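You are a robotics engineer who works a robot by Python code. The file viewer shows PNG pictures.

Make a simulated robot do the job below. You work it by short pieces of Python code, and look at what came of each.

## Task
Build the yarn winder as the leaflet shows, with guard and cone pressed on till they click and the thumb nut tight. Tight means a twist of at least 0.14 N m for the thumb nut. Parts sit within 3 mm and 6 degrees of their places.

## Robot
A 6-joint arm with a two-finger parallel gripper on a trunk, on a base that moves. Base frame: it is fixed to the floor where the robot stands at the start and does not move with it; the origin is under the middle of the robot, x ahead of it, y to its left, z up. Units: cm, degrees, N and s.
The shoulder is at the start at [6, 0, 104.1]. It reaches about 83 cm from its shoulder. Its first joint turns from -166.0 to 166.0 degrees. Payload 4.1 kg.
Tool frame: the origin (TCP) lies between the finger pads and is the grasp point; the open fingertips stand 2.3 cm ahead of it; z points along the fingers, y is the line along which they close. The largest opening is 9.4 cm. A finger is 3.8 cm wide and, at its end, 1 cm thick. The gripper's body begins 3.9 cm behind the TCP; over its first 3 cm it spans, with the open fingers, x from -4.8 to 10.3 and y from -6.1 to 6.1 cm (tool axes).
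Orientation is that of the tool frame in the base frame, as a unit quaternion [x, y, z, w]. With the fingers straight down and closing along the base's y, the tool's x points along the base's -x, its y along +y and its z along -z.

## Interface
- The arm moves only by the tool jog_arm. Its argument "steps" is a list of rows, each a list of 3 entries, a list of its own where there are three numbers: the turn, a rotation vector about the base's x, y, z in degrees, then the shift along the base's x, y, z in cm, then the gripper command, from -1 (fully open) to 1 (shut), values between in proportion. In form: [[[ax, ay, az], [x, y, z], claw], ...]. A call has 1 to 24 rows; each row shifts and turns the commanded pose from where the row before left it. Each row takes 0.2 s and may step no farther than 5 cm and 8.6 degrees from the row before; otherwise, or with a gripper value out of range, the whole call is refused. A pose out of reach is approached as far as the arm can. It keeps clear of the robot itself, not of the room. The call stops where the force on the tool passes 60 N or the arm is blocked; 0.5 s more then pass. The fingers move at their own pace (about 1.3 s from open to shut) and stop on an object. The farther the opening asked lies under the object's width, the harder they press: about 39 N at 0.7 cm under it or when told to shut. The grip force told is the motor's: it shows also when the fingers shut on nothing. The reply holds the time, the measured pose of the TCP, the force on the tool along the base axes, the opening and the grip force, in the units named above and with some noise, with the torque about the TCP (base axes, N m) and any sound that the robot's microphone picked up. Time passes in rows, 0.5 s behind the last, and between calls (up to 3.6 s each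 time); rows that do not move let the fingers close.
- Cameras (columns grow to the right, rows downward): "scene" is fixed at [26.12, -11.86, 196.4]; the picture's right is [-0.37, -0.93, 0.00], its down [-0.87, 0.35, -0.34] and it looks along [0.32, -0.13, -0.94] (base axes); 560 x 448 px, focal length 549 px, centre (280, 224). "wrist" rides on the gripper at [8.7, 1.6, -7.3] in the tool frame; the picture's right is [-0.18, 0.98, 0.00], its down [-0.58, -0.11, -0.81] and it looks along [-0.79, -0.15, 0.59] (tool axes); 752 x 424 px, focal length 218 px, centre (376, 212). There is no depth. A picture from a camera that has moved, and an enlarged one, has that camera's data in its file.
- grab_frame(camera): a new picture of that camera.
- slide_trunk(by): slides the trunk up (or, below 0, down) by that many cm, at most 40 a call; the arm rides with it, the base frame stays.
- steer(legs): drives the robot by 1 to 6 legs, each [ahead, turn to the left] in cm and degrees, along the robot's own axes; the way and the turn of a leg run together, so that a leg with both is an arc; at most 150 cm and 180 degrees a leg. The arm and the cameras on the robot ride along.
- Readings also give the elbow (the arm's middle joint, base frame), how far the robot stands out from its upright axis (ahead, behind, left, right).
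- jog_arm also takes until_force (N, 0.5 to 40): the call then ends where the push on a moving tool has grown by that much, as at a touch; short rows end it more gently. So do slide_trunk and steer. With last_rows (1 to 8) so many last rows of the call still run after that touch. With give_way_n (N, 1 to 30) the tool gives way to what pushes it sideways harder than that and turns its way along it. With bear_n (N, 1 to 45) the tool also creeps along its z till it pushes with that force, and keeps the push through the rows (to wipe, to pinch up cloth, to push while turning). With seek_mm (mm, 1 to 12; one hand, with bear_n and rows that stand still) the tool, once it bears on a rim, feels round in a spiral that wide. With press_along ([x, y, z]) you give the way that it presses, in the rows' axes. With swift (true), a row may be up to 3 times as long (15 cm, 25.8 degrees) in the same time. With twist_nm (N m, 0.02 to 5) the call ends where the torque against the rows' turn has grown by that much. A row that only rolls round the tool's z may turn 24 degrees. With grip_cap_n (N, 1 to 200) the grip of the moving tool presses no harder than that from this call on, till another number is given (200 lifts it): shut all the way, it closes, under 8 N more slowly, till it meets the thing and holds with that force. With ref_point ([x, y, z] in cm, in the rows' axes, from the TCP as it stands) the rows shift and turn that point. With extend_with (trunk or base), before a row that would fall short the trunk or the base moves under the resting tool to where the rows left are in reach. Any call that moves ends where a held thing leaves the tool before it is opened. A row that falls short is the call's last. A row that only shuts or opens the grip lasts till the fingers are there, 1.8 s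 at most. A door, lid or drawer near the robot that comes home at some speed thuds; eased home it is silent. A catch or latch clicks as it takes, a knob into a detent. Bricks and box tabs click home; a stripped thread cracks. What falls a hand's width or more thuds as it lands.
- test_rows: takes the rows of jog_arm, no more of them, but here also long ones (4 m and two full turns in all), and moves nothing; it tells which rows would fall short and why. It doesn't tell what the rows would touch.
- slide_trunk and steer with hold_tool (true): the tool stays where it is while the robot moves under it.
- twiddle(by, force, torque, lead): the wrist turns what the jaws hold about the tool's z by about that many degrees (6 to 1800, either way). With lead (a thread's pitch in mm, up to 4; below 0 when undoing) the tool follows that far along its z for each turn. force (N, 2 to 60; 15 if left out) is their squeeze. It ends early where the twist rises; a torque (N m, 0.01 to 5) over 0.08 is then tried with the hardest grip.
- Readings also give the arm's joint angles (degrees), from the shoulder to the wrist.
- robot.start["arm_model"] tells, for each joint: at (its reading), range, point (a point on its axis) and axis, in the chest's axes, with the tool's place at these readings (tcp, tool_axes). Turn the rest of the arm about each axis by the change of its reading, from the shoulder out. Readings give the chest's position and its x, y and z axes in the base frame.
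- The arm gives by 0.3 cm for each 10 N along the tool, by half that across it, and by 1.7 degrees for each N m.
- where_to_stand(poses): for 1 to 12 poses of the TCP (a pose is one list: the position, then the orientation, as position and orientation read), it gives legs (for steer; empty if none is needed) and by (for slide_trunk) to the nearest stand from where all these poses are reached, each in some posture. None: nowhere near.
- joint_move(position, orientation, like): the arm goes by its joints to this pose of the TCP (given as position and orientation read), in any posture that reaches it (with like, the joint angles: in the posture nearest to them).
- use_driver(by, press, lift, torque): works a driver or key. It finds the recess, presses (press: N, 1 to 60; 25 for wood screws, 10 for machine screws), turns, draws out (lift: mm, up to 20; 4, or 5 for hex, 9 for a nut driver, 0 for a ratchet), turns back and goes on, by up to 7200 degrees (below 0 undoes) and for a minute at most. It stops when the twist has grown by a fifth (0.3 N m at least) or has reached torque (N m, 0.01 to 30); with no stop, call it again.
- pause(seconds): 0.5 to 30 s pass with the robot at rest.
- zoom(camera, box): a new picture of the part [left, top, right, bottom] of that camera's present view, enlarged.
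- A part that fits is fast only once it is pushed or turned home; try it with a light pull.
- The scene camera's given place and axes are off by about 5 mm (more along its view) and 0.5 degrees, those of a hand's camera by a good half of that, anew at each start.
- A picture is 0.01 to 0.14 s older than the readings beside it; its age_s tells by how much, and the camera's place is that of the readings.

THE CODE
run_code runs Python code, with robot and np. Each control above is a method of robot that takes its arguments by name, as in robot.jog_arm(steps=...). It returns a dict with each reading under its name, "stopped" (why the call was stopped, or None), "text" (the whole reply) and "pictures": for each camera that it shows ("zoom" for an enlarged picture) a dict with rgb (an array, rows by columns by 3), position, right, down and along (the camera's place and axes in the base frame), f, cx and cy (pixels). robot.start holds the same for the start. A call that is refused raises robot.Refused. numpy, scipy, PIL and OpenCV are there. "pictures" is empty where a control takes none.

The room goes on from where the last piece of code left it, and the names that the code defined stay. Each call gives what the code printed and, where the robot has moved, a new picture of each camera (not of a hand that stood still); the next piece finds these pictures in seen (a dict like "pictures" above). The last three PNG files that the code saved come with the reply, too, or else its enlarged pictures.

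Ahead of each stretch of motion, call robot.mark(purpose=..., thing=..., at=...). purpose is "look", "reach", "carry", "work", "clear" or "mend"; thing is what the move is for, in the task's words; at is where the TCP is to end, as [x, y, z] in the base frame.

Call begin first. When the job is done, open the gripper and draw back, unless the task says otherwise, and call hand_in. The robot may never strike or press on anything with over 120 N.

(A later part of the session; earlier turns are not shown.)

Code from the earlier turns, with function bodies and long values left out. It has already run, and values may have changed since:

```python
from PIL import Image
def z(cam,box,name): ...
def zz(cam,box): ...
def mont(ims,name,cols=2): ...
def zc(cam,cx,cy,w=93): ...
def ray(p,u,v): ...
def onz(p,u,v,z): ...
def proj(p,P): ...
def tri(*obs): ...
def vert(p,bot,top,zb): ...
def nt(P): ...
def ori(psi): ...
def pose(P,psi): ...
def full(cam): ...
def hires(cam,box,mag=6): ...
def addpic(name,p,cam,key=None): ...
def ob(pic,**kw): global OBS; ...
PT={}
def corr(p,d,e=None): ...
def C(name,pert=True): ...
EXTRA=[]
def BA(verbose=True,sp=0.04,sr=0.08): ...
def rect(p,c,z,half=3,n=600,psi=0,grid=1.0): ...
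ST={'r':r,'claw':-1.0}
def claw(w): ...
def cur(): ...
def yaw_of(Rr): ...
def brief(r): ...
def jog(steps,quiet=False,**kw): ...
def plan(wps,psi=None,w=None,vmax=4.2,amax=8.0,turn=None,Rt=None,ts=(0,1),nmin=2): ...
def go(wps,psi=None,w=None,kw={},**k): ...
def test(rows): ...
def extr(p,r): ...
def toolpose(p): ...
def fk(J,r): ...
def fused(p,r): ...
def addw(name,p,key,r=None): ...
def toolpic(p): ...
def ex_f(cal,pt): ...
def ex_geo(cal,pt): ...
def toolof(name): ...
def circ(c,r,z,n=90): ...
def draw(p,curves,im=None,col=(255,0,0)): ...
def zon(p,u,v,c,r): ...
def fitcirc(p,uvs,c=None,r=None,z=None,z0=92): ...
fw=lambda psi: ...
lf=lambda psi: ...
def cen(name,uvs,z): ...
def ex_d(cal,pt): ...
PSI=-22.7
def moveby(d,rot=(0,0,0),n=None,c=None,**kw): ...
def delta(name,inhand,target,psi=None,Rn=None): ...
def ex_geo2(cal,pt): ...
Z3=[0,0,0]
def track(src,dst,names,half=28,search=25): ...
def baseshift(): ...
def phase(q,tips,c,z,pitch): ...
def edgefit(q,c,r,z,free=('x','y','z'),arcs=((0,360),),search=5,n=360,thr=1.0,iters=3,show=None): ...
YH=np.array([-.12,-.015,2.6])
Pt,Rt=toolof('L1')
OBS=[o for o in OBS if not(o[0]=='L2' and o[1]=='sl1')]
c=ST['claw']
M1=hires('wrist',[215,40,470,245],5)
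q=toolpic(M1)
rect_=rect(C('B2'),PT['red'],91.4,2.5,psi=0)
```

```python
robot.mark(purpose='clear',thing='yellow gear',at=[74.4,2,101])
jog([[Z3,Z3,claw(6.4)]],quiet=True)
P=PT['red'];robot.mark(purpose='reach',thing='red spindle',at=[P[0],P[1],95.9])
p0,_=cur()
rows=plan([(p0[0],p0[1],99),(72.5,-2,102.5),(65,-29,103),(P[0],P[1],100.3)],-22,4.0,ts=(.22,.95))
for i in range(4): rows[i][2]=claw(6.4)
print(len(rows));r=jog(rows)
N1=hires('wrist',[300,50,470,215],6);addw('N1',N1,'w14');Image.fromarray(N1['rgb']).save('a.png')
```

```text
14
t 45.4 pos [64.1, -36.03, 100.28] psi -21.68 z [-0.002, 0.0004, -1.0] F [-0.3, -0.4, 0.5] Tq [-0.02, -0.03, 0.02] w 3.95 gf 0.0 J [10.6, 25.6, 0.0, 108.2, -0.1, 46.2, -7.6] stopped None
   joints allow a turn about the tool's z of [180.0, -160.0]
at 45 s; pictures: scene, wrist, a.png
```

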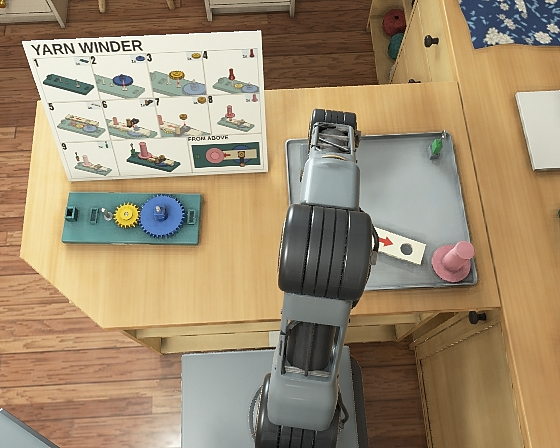

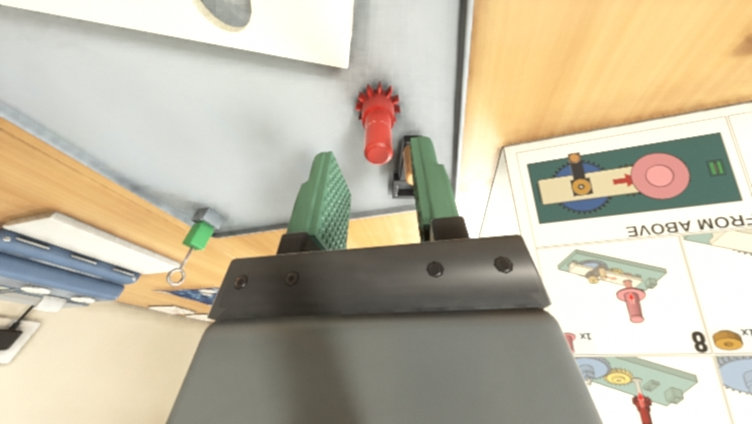

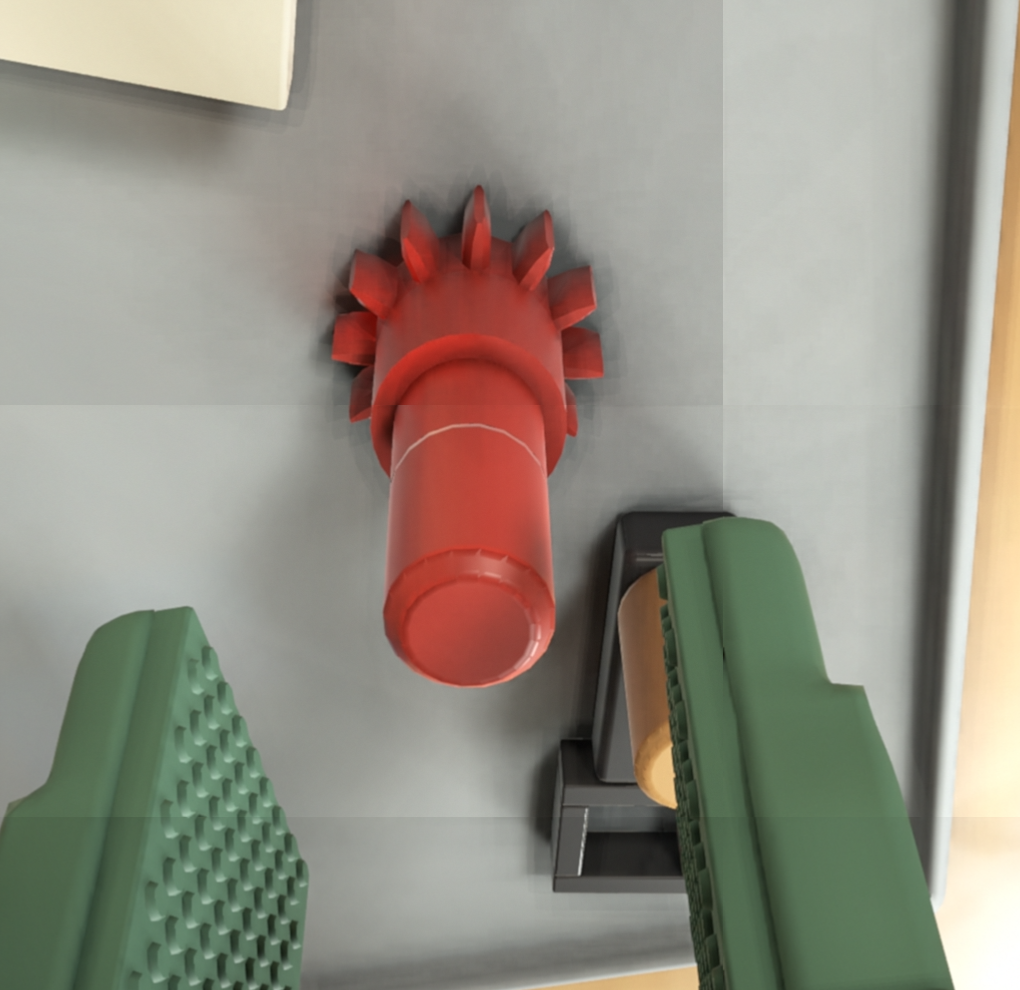

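```python
ob('N1',red=(469,634),gc2=(284,109),ck1=(553,891),ck2=(564,786))
BA(sp=.07,sr=.1,verbose=['red','gc2','ck1'])
Pt,Rt=toolof('N1');print('tcp',Pt,yaw_of(Rt),'red in tool',Rt.inv().apply(PT['red']-Pt))
q=C('N1');rc=PT['red'][:2]
print('shoulder',fitcirc(q,[(470,334),(372,425),(566,432),(400,360),(540,362)],c=rc))
print('ring',fitcirc(q,[(470,424),(395,470),(546,474),(430,435),(510,435)],c=rc))
phase(q,[(479,185),(408,200),(547,209),(357,250),(592,265),(335,316),(601,329)],rc,90.62,30)
SB2=zc('scene',120,216,93);addpic('SB2',SB2,'scene','S')
Image.fromarray(rect(C('SB2'),PT['ypost'],92.8,5,psi=PSI,n=800)).save('a.png')
```

```text
wrist [ 0.04 -0.12  0.09  0.06 -0.29 -0.05] +- [0.02 0.03 0.06 0.08 0.07 0.06]
scene [ 0.07  0.29  0.3   0.03 -0.06 -0.08] +- [0.24 0.27 0.1  0.14 0.12 0.05]
gc2 [ 60.21 -35.68  93.03] +- [0.05 0.04 0.07] 4
red [ 64.13 -36.01  96.68] +- [0.05 0.04 0.07] 4
ck1 [ 73.63 -40.06  91.67] +- [0.06 0.04 0.08] 6
  big ('A1', 'gc2', 756.0, 507.0) [-2.33  0.25]
  big ('s_baseL', 'sl4', 303.0, 156.0) [-2.9  1.1]
  big ('H1', 'sl1', 961.0, 131.0) [-2.54  0.61]
tcp [ 64.09 -36.04 100.39] -21.73808776051175 red in tool [-0.03  0.06  3.71]
shoulder (array([ 64.13, -36.01]), np.float64(1.1715571320349414), np.float64(92.91294427175916), 0.012981641169085512)
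ring (array([ 64.13, -36.01]), np.float64(1.5506387975768063), np.float64(91.0782641909611), 0.5445572018617921)
r [1.78 1.77 1.78 1.73 1.77 1.74 1.74] ang [23.65 22.12 25.3  21.14 26.09 20.98 28.54] phase 23.91728808485074
at 45 s; pictures: a.png
```

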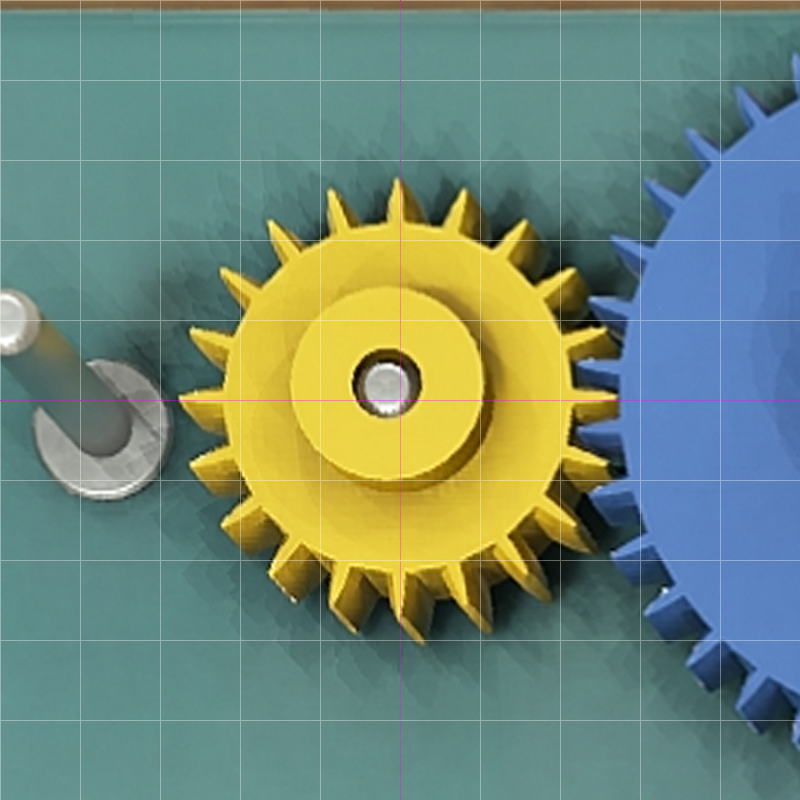

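```python
d,rot=delta('N1',[0,0,0],[PT['red'][0],PT['red'][1],95.9]);print(d)
c=claw(3.3)
jog([[Z3,[d[0],d[1],-1.5],c],[Z3,[0,0,-1.6],c],[Z3,[0,0,-1.0],c],[Z3,[0,0,d[2]+4.1],c]],quiet=True)
r=jog([[Z3,Z3,1]])
O1=hires('wrist',[320,70,440,235],6);addw('O1',O1,'w15');O2=hires('wrist',[100,190,260,330],4);addw('O2',O2,'w15')
robot.mark(purpose='carry',thing='red spindle',at=[76,5.7,97.2])
p0,_=cur();P=PT['rpost']
rows=plan([(p0[0],p0[1],100),(64,-32,103.8),(69,-8,104),(74.8,3.8,103.6),(P[0],P[1],101.4)],-23.0);print(len(rows));r=jog(rows)
P1=hires('wrist',[200,50,560,235],4);addw('P1',P1,'w16')
mont([O1['rgb'],O2['rgb']],'a.png');Image.fromarray(P1['rgb']).save('b.png')
```

```text
[ 0.04  0.04 -4.49]
t 47.4 pos [64.15, -36.03, 95.87] psi -21.68 z [-0.0023, -0.0016, -1.0] F [-0.3, -0.1, 0.1] Tq [0.0, 0.01, 0.02] w 1.72 gf 38.2 J [10.5, 30.9, 0.0, 109.2, -0.1, 39.9, -7.5] stopped None
   mean force [-0.02, -0.19, -0.04]
   joints allow a turn about the tool's z of [180.0, -160.0]
14
t 50.8 pos [76.11, 5.7, 101.15] psi -23.32 z [-0.0004, -0.002, -1.0] F [0.5, 0.9, -0.1] Tq [-0.01, 0.02, 0.03] w 1.71 gf 39.3 J [-41.1, 40.9, 0.0, 80.4, -0.2, 58.8, 45.7] stopped None
   joints allow a turn about the tool's z of [120.0, -210.0]
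at 51 s; pictures: scene, wrist, a.png, b.png
```

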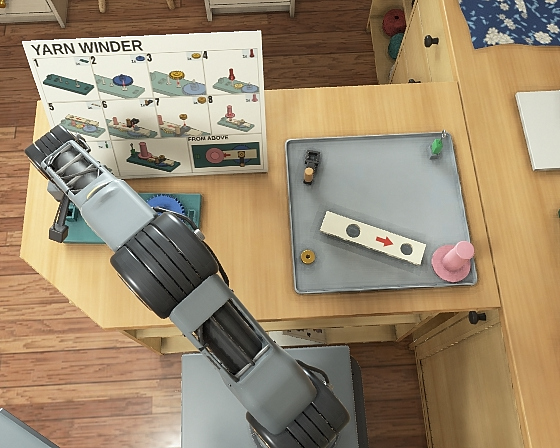

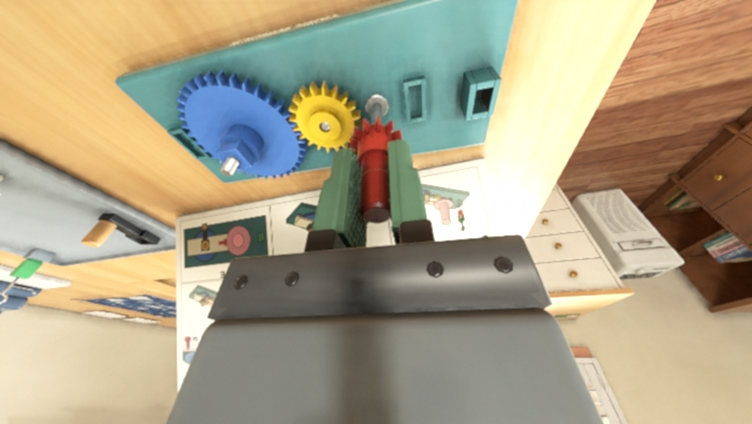

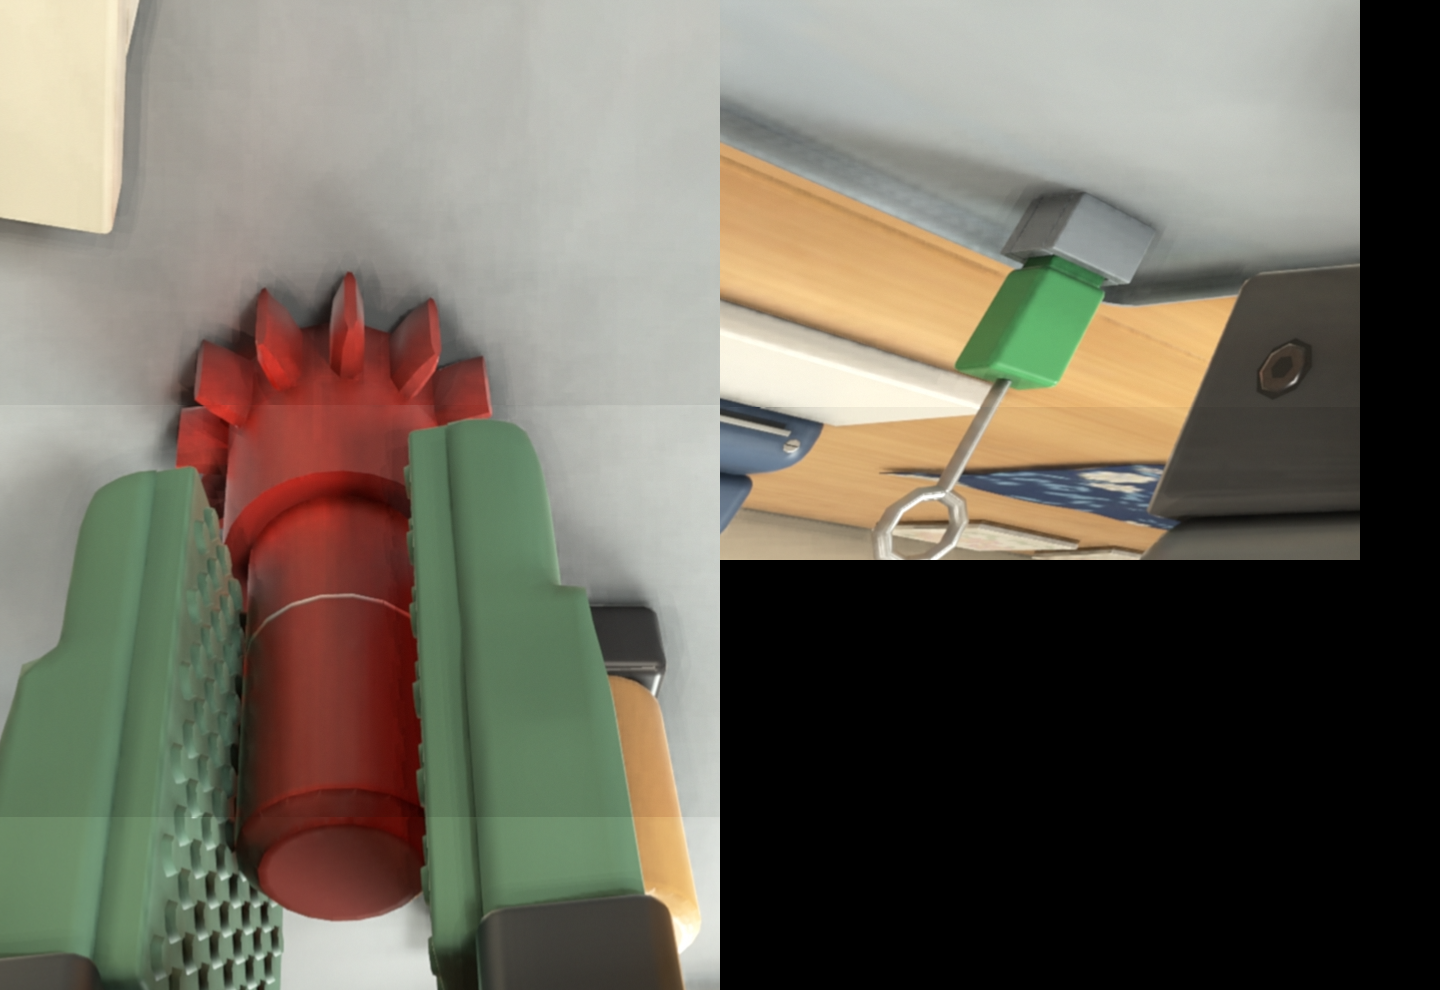

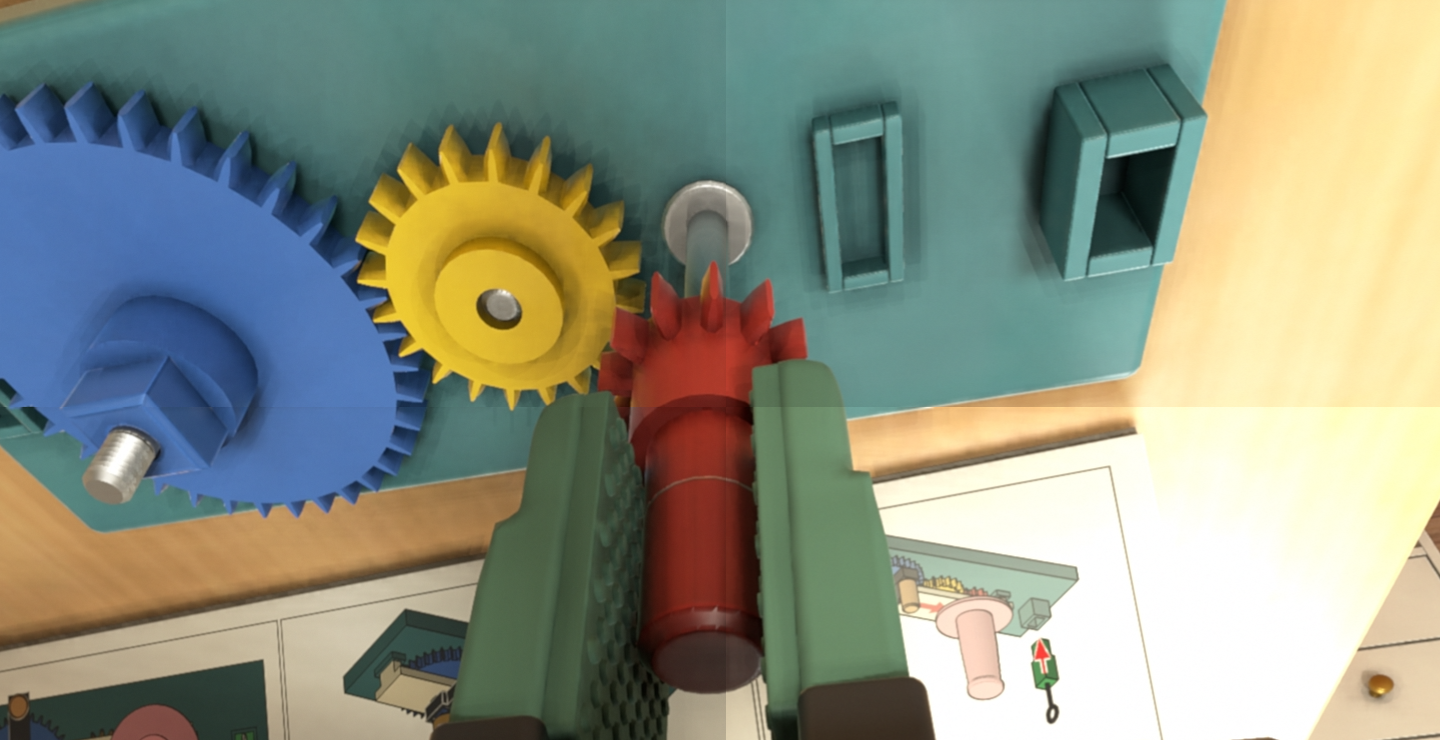

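```python
ob('O1',red=(342,875),gc2=(108,233));ob('O2',guide=(283,381))
P2=hires('wrist',[320,70,440,235],6);addw('P2',P2,'w16')
q=C('P2');e=edgefit(q,PT['rwash'],.86,PT['rwash'][2],free=('x','y','r'),search=8,arcs=((30,290),));ob('P2',rwash=proj(q,[e['x'],e['y'],e['z']]))
ob('P1',ypost=(502,304),bpost=(104,487),so1=(1081,139),so2=(1207,116),so3=(1172,262),so4=(1064,280),sl1=(815,131),sl2=(902,117),sl3=(904,280),sl4=(828,293))
BA(sp=.07,sr=.1,verbose=['red','rpost','rwash','so1','so2','so3','so4','sl1','sl2','sl3','sl4'])
Pt,Rt=toolof('O1');RH=Rt.inv().apply(PT['red']-Pt);print('red in tool O1',RH,Rt.apply([0,0,1]).round(4).tolist())
for p in(O1,P2):
    q=toolpic(p);edgefit(q,RH,.69,RH[2],free=('x','y','r'),search=8);edgefit(q,RH,1.17,RH[2]+3.77,free=('x','y','r'),search=8,arcs=((-80,50),))
    print(onz(q,349,272,RH[2]+6.07),onz(q,264,289,RH[2]+6.07),onz(q,433,298,RH[2]+6.07))
Pt,Rt=toolof('P1');print('tcp',Pt,yaw_of(Rt),Rt.apply([0,0,1]).round(4).tolist(),'post in tool',Rt.inv().apply(PT['rpost']-Pt))
mont([O1['rgb'],P2['rgb']],'a.png')
```

```text
{'x': 75.962, 'y': 5.708, 'r': 0.869, 'z': 91.902} n 232 med 0.59
wrist [ 0.04 -0.11  0.08  0.07 -0.3  -0.07] +- [0.02 0.03 0.05 0.08 0.07 0.06]
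scene [ 0.03  0.27  0.31  0.02 -0.04 -0.08] +- [0.23 0.27 0.1  0.14 0.11 0.05]
rpost [76.   5.7 95.4] +- [0.05 0.04 0.07] 6
rwash [76.    5.7  91.89] +- [0.05 0.04 0.07] 4
red [ 64.13 -36.01  96.68] +- [0.05 0.04 0.07] 5
sl1 [75.39  8.25 92.3 ] +- [0.05 0.04 0.07] 6
sl2 [76.01  9.64 92.29] +- [0.05 0.04 0.07] 7
sl3 [78.85  8.46 92.3 ] +- [0.06 0.04 0.07] 5
so1 [77.3  11.97 93.7 ] +- [0.05 0.05 0.07] 4
so2 [78.03 13.66 93.7 ] +- [0.06 0.05 0.07] 5
so3 [80.28 12.74 93.7 ] +- [0.06 0.05 0.07] 5
so4 [79.57 11.05 93.69] +- [0.06 0.05 0.07] 5
sl4 [78.24  7.18 92.33] +- [0.06 0.05 0.07] 3
  big ('A1', 'gc2', 756.0, 507.0) [-2.43  0.26]
  big ('s_baseL', 'sl4', 303.0, 156.0) [-2.2   1.18]
  big ('H1', 'sl1', 961.0, 131.0) [-2.03  0.64]
  big ('H1', 'sl4', 787.0, 397.0) [-2.39  0.33]
  big ('P1', 'sl1', 815.0, 131.0) [-2.73 -0.12]
  big ('P1', 'sl4', 828.0, 293.0) [ 2.31 -1.77]
red in tool O1 [-0.   -0.   -0.89] [-0.002, -0.0011, -1.0]
{'x': -0.009, 'y': 0.006, 'r': 0.696, 'z': -0.887} n 297 med 0.31
{'x': -0.028, 'y': -0.027, 'r': 1.18, 'z': 2.883} n 126 med 0.25
[1.73 0.39 5.18] [ 1.71 -0.48  5.18] [1.3  1.17 5.18]
{'x': -0.03, 'y': -0.018, 'r': 0.678, 'z': -0.887} n 295 med 0.55
{'x': -0.031, 'y': -0.026, 'r': 1.179, 'z': 2.883} n 121 med 0.24
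[1.73 0.39 5.18] [ 1.71 -0.48  5.18] [1.3  1.17 5.18]
tcp [ 76.07   5.72 101.25] -23.13107134755425 [-0.0007, -0.0038, -1.0] post in tool [ 0.06 -0.02  5.85]
at 51 s; pictures: a.png
```

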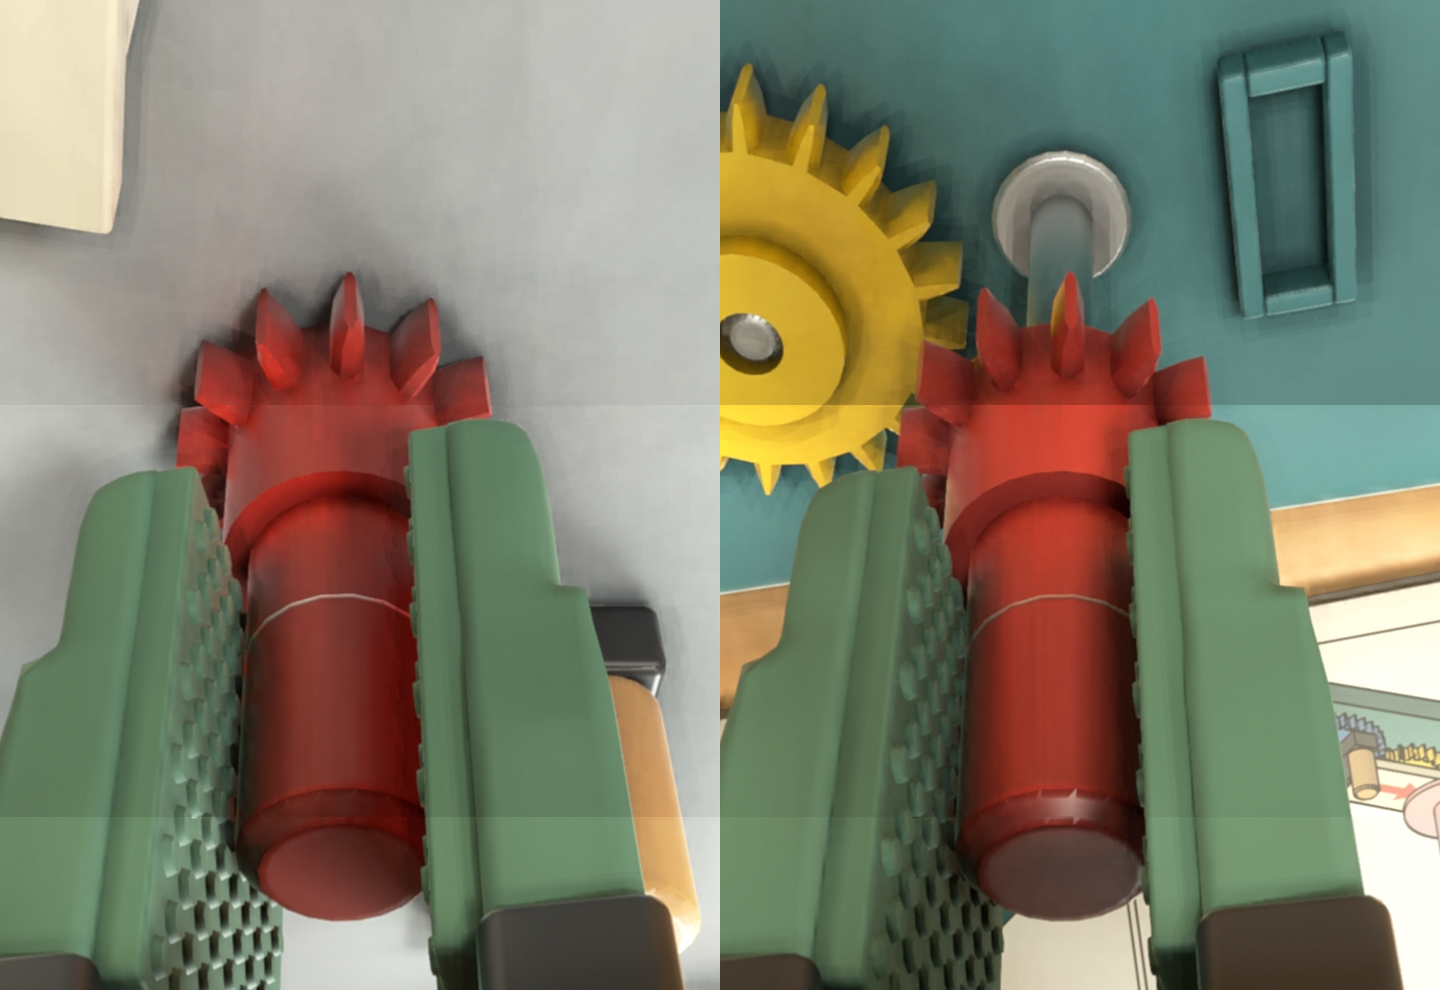

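```python
d,rot=delta('P1',[-.01,-.02,5.2],PT['rpost'],-23.6);print(d,rot)
c=ST['claw']
rows=[[[.1,0,-.5],[d[0],d[1],-.3],c]]+[[Z3,[0,0,-.2],c]]*4+[[Z3,[0,0,-.45],c]]*4+[[Z3,[0,0,-.2],c]]*5+[[Z3,[0,0,-.13],c]]*6
r=jog(rows,until_force=6)
Q1=hires('wrist',[230,70,540,250],4);addw('Q1',Q1,'w17');Image.fromarray(Q1['rgb']).save('a.png')
```

```text
[-0.07  0.01 -0.64] [ 0.22 -0.04 -0.47]
t 55.1 pos [76.05, 5.74, 97.35] psi -23.77 z [-0.0008, -0.0039, -1.0] F [0.4, -0.6, 1.1] Tq [0.03, 0.0, 0.01] w 1.71 gf 38.9 J [-41.2, 44.5, 0.0, 81.5, -0.3, 54.1, 46.3] stopped stopped in row 19: the force on the tool changed by as much as was asked; the commanded pose now lies on the row's line, as far along as the tool got
   joints allow a turn about the tool's z of [120.0, -210.0]
   stopped in row 19 the force on the tool changed by as much as was asked; the commanded pose now lies on the row's line, as far along as the tool got
at 55 s; pictures: scene, wrist, a.png
```

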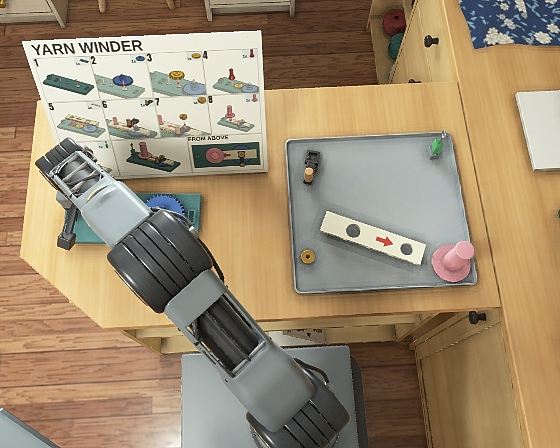

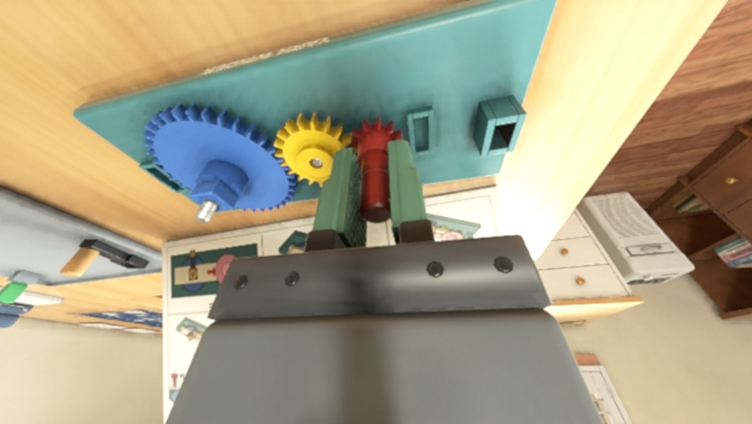

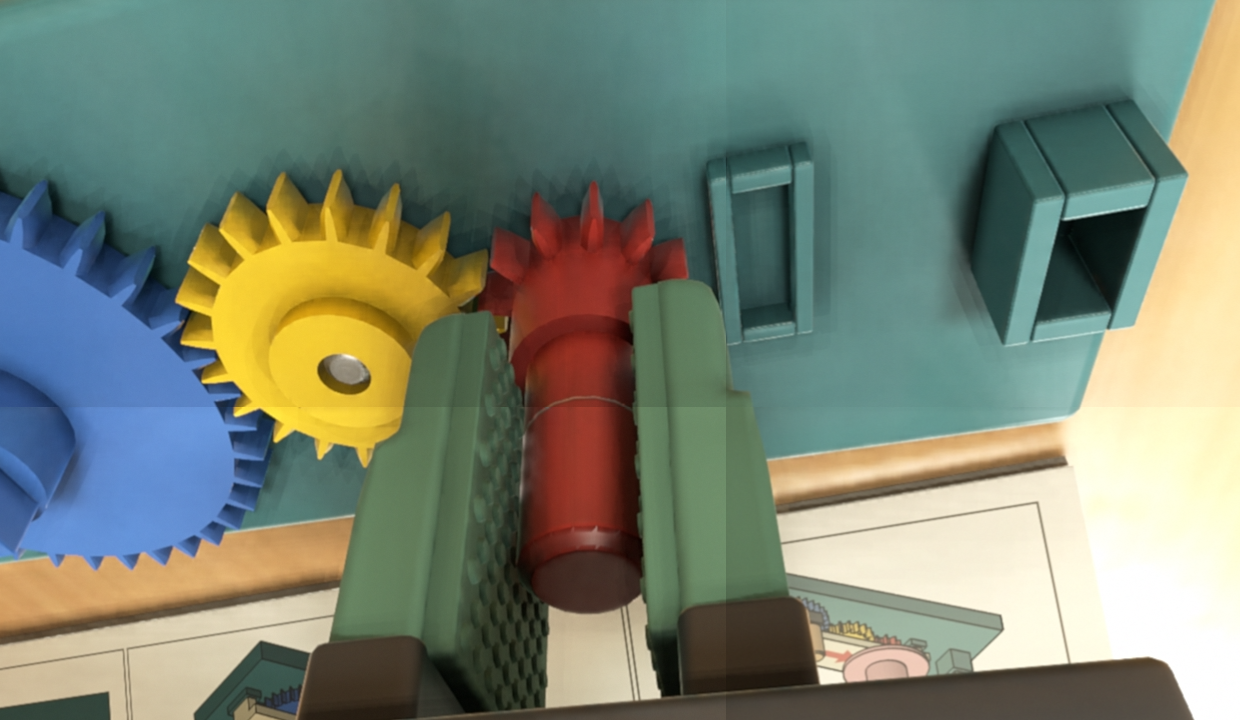

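```python
track('P1','Q1',['ypost','so1','so2','so3','so4','sl2','sl3'])
BA(sp=.07,sr=.1,verbose=['rwash'])
Pt,Rt=toolof('Q1');print('tcp',Pt,'washer in tool',Rt.inv().apply(PT['rwash']-Pt))
q=toolpic(Q1);edgefit(q,(0,-4),2.175,4.25,search=8,thr=2,arcs=((150,400),))
edgefit(q,(0,-4),1.193,3.8,search=8,thr=1.5,arcs=((150,400),))
print([zon(q,*uv,np.array([-.01,-.02]),1.77)[0] for uv in((593,181),(536,192),(649,199))])
print([zon(q,*uv,np.array([0.02,-4.02]),2.76)[0] for uv in((337,169),(283,172),(396,183))])
```

```text
ypost [346.9 369. ] shift -5 5 score 0.98
so1 [1032.7  199.8] shift -3 5 score 0.99
so2 [1187.2  176. ] shift -3 7 score 0.94
so3 [1143.8  299.3] shift 8 -22 score 0.88
so4 [1004.8  345.4] shift -2 5 score 0.90
sl2 [814.1 163.2] shift -3 4 score 0.95
sl3 [812.7 331.4] shift -3 4 score 0.99
wrist [ 0.04 -0.12  0.08  0.05 -0.29 -0.05] +- [0.02 0.03 0.05 0.08 0.06 0.06]
scene [ 0.04  0.29  0.32  0.04 -0.05 -0.07] +- [0.23 0.27 0.1  0.14 0.11 0.05]
rwash [75.99  5.69 91.92] +- [0.04 0.04 0.07] 4
  big ('A1', 'gc2', 756.0, 507.0) [-2.51  0.22]
  big ('s_baseL', 'sl4', 303.0, 156.0) [-2.16  1.16]
  big ('H1', 'sl1', 961.0, 131.0) [-2.01  0.62]
  big ('H1', 'sl4', 787.0, 397.0) [-2.39  0.31]
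  big ('P1', 'sl1', 815.0, 131.0) [-2.69 -0.04]
  big ('P1', 'sl4', 828.0, 293.0) [ 2.33 -1.75]
  big ('Q1', 'so3', 1143.7726607236816, 299.28077906190197) [-5.04 16.49]
tcp [76.01  5.75 97.28] washer in tool [-0.   -0.04  5.36]
{'x': -0.075, 'y': -4.091, 'r': 2.175, 'z': 4.329} n 185 med 0.25
{'x': -0.054, 'y': -4.079, 'r': 1.193, 'z': 3.859} n 248 med 0.23
[np.float64(5.2276494464755485), np.float64(5.230324637972994), np.float64(5.18896963127056)]
[np.float64(5.088804857211904), np.float64(5.070947678322111), np.float64(5.087862448954637)]
at 55 s; pictures: none, as the robot has not moved
```

```python
OBS=[o for o in OBS if not((o[0],o[1]) in(('Q1','so3'),('A1','gc2')))]
GM=np.mean([PT[k] for k in('gc1','gc2','gc3','gc4')],0);dv=PT['gh2']-PT['gh1'];GPSI=np.degrees(np.arctan2(dv[1],dv[0]));print(GM,GPSI)
robot.mark(purpose='clear',thing='red spindle',at=[76,5.7,103])
jog([[Z3,Z3,claw(3.6)]],quiet=True)
robot.mark(purpose='reach',thing='guard',at=[GM[0],GM[1],94.5])
p0,_=cur()
rows=plan([(p0[0],p0[1],101.5),(73.5,1.5,104),(56,-32,104),(GM[0]+.5,GM[1]+1,101),(GM[0],GM[1],98.0)],GPSI,6.0,ts=(.15,.92))
for i in range(3): rows[i][2]=claw(3.6)
print(len(rows));test(rows);r=jog(rows)
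R1=hires('wrist',[250,0,510,250],4);addw('R1',R1,'w18');Image.fromarray(R1['rgb']).save('a.png')
SB3=zc('scene',120,216,93);addpic('SB3',SB3,'scene','S');Image.fromarray(SB3['rgb']).save('b.png')
```

```text
[ 51.73 -41.85  93.03] -132.0382514579707
18
every row is in reach
t 60.1 pos [51.72, -41.83, 98.04] psi -132.10 z [0.0035, -0.0028, -1.0] F [-0.5, -0.9, 1.1] Tq [0.01, 0.03, 0.04] w 6.01 gf 0.2 J [28.1, 19.8, 0.0, 123.0, 0.2, 37.0, 84.9] stopped None
   joints allow a turn about the tool's z of [80.0, -250.0]
at 60 s; pictures: scene, wrist, a.png, b.png
```

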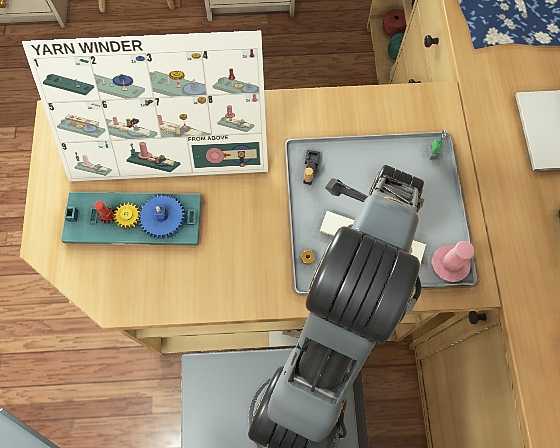

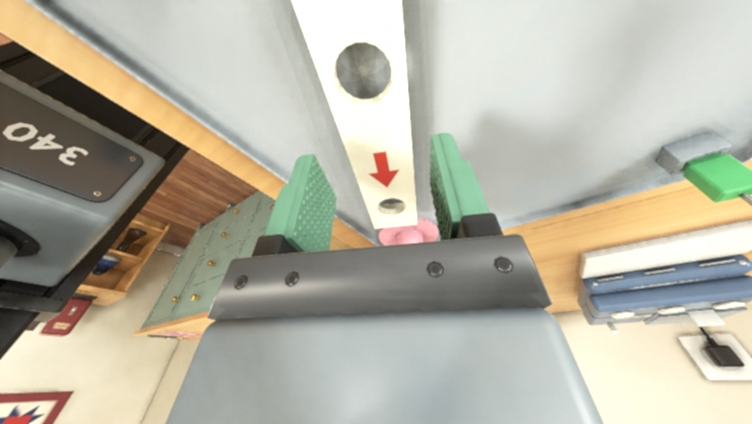

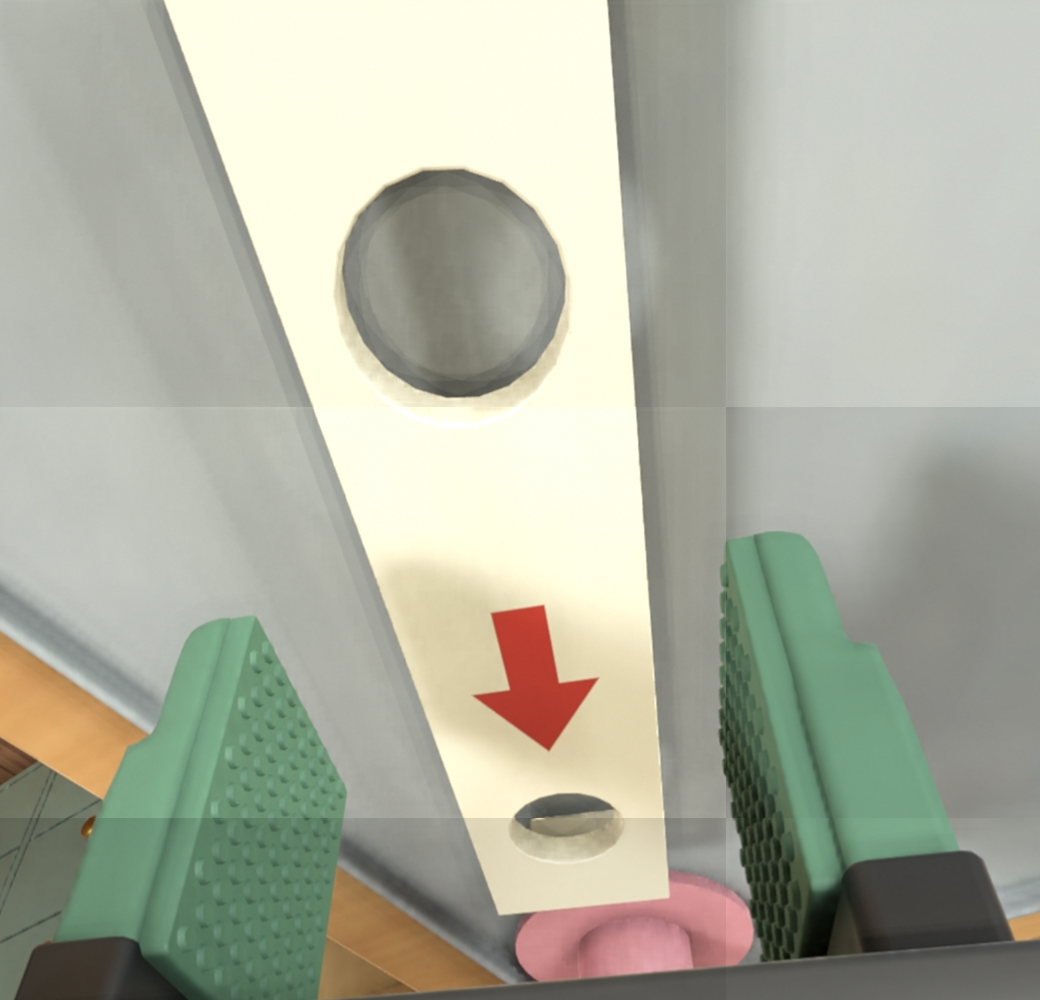

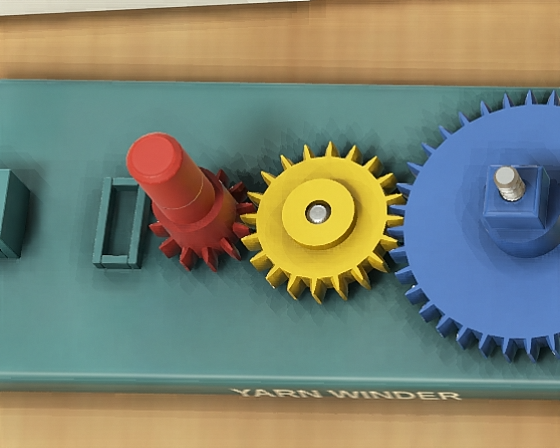

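```python
ob('R1',gc3=(669,897),gc4=(499,914),at=(549,751),ar=(600,677),al=(471,695),tr=(544,605),tl=(491,613))
ob('s_guardR',at=(236,218),ar=(187,160),al=(163,237),tr=(118,163),tl=(108,191))
ob('R1',gh1=cen('R1',[(445,167),(410,171),(370,195),(342,235),(334,285),(345,345),(400,410),(465,427),(530,403),(565,345),(568,280),(545,222),(500,180)],93.03),gh2=cen('R1',[(567,793),(510,830),(624,824),(568,863),(525,803),(608,801),(528,854),(608,850)],93.03))
def ex_geo3(cal,pt): return [(pt[k][2]-pt['gh1'][2])/.02 for k in('at','ar','al','tr','tl') if k in pt]
EXTRA[:]=[ex_f,ex_geo,ex_d,ex_geo2,ex_geo3]
GK=['gh1','gh2','gc1','gc2','gc3','gc4','at','ar','al','tr','tl']
BA(sp=.07,sr=.1,verbose=GK)
Pt,Rt=toolof('R1');print('tcp',Pt,yaw_of(Rt),Rt.apply([0,0,1]).round(4).tolist())
for k in GK: print(k,Rt.inv().apply(PT[k]-Pt))
```

```text
R1 r 1.519 err 0.037 [452.71 310.85]
R1 r 1.309 err 0.039 [566.56 829.16]
wrist [ 0.04 -0.12  0.09  0.06 -0.29 -0.06] +- [0.02 0.03 0.05 0.08 0.06 0.06]
scene [ 0.02  0.33  0.33  0.06 -0.04 -0.07] +- [0.23 0.27 0.09 0.14 0.11 0.05]
gh1 [ 54.41 -38.89  93.02] +- [0.04 0.04 0.06] 4
gh2 [ 47.04 -47.07  93.02] +- [0.05 0.04 0.06] 4
gc1 [ 57.04 -32.77  93.01] +- [0.04 0.04 0.06] 4
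gc3 [ 46.49 -50.96  93.02] +- [0.05 0.05 0.06] 4
gc4 [ 43.22 -48.01  93.02] +- [0.05 0.04 0.06] 4
gc2 [ 60.22 -35.71  93.02] +- [0.04 0.04 0.06] 4
at [ 48.85 -45.09  93.03] +- [0.05 0.05 0.06] 2
ar [ 50.95 -44.57  93.03] +- [0.05 0.04 0.06] 2
al [ 49.13 -42.95  93.03] +- [0.05 0.04 0.06] 2
tr [ 51.59 -42.72  93.03] +- [0.04 0.04 0.06] 2
tl [ 50.92 -42.1   93.03] +- [0.05 0.04 0.06] 2
  big ('s_baseL', 'sl4', 303.0, 156.0) [-2.2   1.19]
  big ('H1', 'sl1', 961.0, 131.0) [-2.02  0.62]
  big ('H1', 'sl4', 787.0, 397.0) [-2.45  0.31]
  big ('P1', 'sl1', 815.0, 131.0) [-2.58 -0.11]
  big ('P1', 'sl4', 828.0, 293.0) [ 2.4  -1.78]
tcp [ 51.73 -41.83  97.99] -132.05037458276362 [0.0039, -0.0005, -1.0]
gh1 [3.97 0.01 4.97]
gh2 [-7.04  0.02  4.95]
gc1 [10.27 -2.14  4.99]
gc2 [10.23  2.19  4.99]
gc3 [-10.3    2.21   4.95]
gc4 [-10.29  -2.2    4.94]
at [-4.36  0.04  4.95]
ar [-2.57  1.24  4.96]
al [-2.57 -1.19  4.95]
tr [-0.77  0.48  4.96]
tl [-0.75 -0.43  4.95]
at 60 s; pictures: none, as the robot has not moved
```

```python
c=claw(5.5)
jog([[Z3,[0,0,-1.3],c],[Z3,[0,0,-1.2],c],[Z3,[0,0,-.7],c],[Z3,[0,0,-.35],c]],quiet=True)
r=jog([[Z3,Z3,1]])
S1=hires('wrist',[250,0,510,250],4);addw('S1',S1,'w19')
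SM=(np.mean([PT[k] for k in('sl1','sl2','sl3','sl4')],0)+np.mean([PT[k] for k in('sr1','sr2','sr3','sr4')],0))/2
dv=PT['rpost']-PT['bpost'];BPSI=np.degrees(np.arctan2(dv[1],dv[0]));GT=PT['bpost']+3.97*fw(BPSI);print(SM,GT,BPSI)
robot.mark(purpose='carry',thing='guard',at=[GT[0],GT[1],95.6])
p0,_=cur()
rows1=plan([(p0[0],p0[1],99),(52.5,-39.5,104.5)],vmax=3.5)
rows=plan([(p0[0],p0[1],99.5),(53,-38,105),(60,-18,105.5),(70.5,-2,104.5),(GT[0],GT[1],103)],BPSI,turn=(BPSI-yaw_of(cur()[1]))%360,ts=(.14,.93),amax=8.5);print(len(rows),len(rows1))
for i,x in enumerate(rows): print(i,x[0].round(1),x[1].round(1))
```

```text
t 62.3 pos [51.67, -41.89, 94.29] psi -132.10 z [0.0035, -0.0028, -1.0] F [0.6, -0.2, -0.3] Tq [0.04, 0.03, -0.02] w 4.28 gf 38.8 J [28.0, 25.2, 0.0, 123.3, 0.3, 31.3, 84.9] stopped None
   mean force [-0.11, 0.02, 0.34]
   joints allow a turn about the tool's z of [80.0, -250.0]
[73.3  -0.77 92.31] [73.29 -0.81 96.9 ] 67.33521903907555
30 5
0 [0. 0. 0.] [0.  0.  0.8]
1 [0. 0. 0.] [0.  0.  1.6]
2 [0. 0. 0.] [0. 0. 2.]
3 [0. 0. 0.] [0.1 0.2 2. ]
4 [0.  0.  6.7] [0.3 0.8 1.8]
5 [0.  0.  8.4] [0.4 1.2 1.5]
6 [0.  0.  8.4] [0.6 1.6 1. ]
7 [0.  0.  8.4] [0.6 1.9 0.1]
8 [0.  0.  8.4] [0.6 1.9 0.1]
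9 [-0.   0.   8.4] [0.6 1.9 0.1]
10 [-0.   0.   8.4] [0.6 1.9 0.1]
11 [-0.   0.   8.4] [0.6 1.9 0. ]
12 [-0.   0.   8.4] [0.6 1.9 0. ]
13 [-0.   0.   8.4] [0.7 1.9 0. ]
14 [-0.   0.   8.4] [0.7 1.9 0. ]
15 [-0.   0.   8.4] [0.7 1.9 0. ]
16 [-0.   0.   8.4] [0.8 1.8 0. ]
17 [-0.   0.   8.4] [ 0.8  1.8 -0. ]
18 [-0.   0.   8.4] [ 0.9  1.8 -0. ]
19 [-0.   0.   8.4] [ 0.9  1.8 -0. ]
20 [-0.  -0.   8.4] [ 0.9  1.8 -0. ]
21 [-0.  -0.   8.4] [ 1.   1.8 -0.1]
22 [-0.  -0.   8.4] [ 1.   1.7 -0.1]
23 [-0.  -0.   8.4] [ 1.1  1.7 -0.1]
24 [-0.  -0.   8.4] [ 1.2  1.6 -0.1]
25 [-0.  -0.   8.4] [ 1.3  1.5 -0.2]
26 [-0.  -0.   8.4] [ 1.5  1.3 -0.2]
27 [-0.  -0.   7.6] [ 1.6  0.9 -0.6]
28 [0. 0. 0.] [ 1.1  0.4 -0.7]
29 [0. 0. 0.] [ 0.5  0.2 -0.3]
at 62 s; pictures: scene, wrist, 295_zoom.png, 296_zoom.png, 297_zoom.png
```

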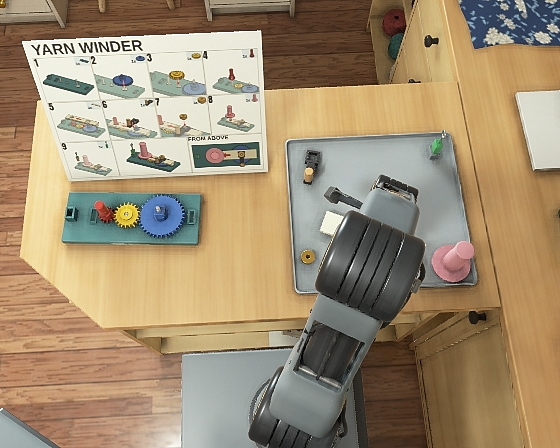

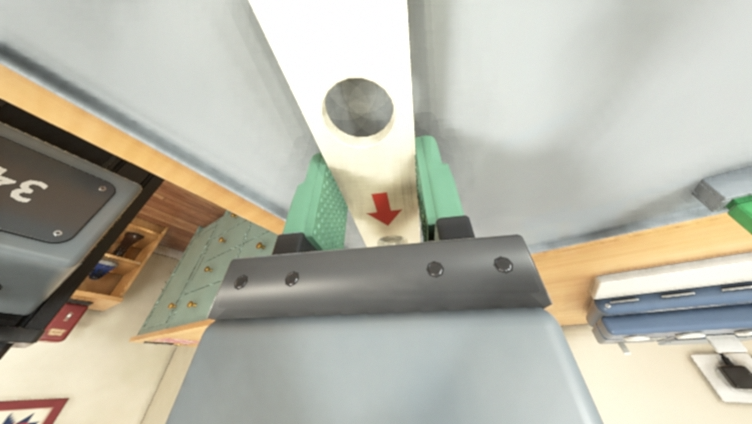

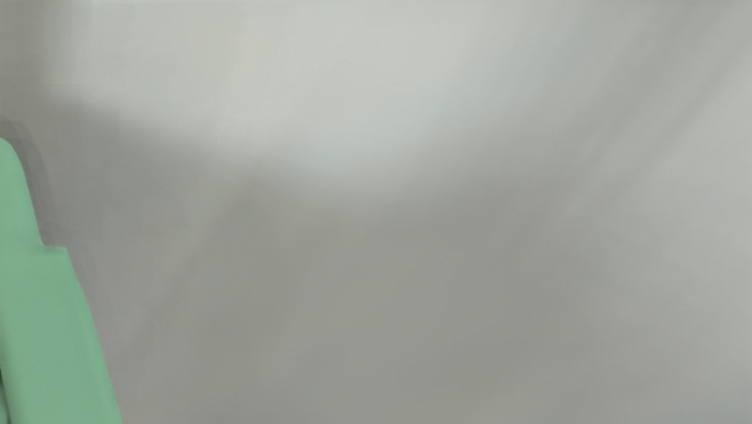

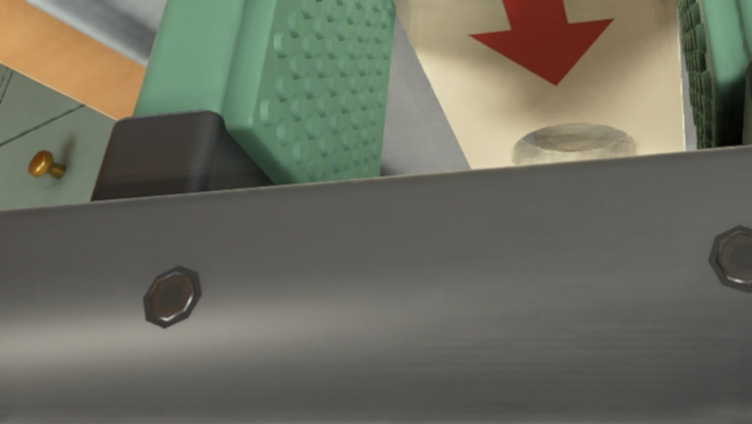

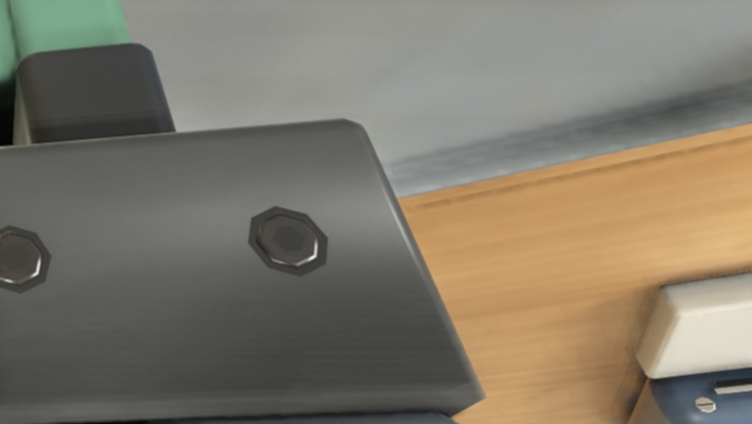

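```python
rows=plan([(p0[0],p0[1],99.5),(53,-38,105),(60,-18,105.5),(70.5,-2,104.5),(GT[0],GT[1],102.8)],nmin=24)
assert len(rows)==24
for i,x in enumerate(rows): x[0]=np.array([0,0,0. if i==0 else 8.55])
rows[0][1]=rows[0][1]+[0,0,.5];rows[3][1]=rows[3][1]-[0,0,.5]
test(rows);r=jog(rows)
T1=hires('wrist',[200,0,540,250],4);addw('T1',T1,'w20');Image.fromarray(T1['rgb']).save('a.png');Image.fromarray(S1['rgb']).save('b.png')
```

```text
every row is in reach
t 67.5 pos [73.24, -0.77, 102.88] psi 64.58 z [-0.0089, -0.0009, -1.0] F [-0.1, -0.2, -0.4] Tq [0.0, 0.0, -0.01] w 4.28 gf 38.6 J [-35.3, 31.6, 0.0, 93.2, 0.1, 55.6, -48.1] stopped None
   joints allow a turn about the tool's z of [220.0, -120.0]
at 68 s; pictures: scene, wrist, a.png, b.png
```

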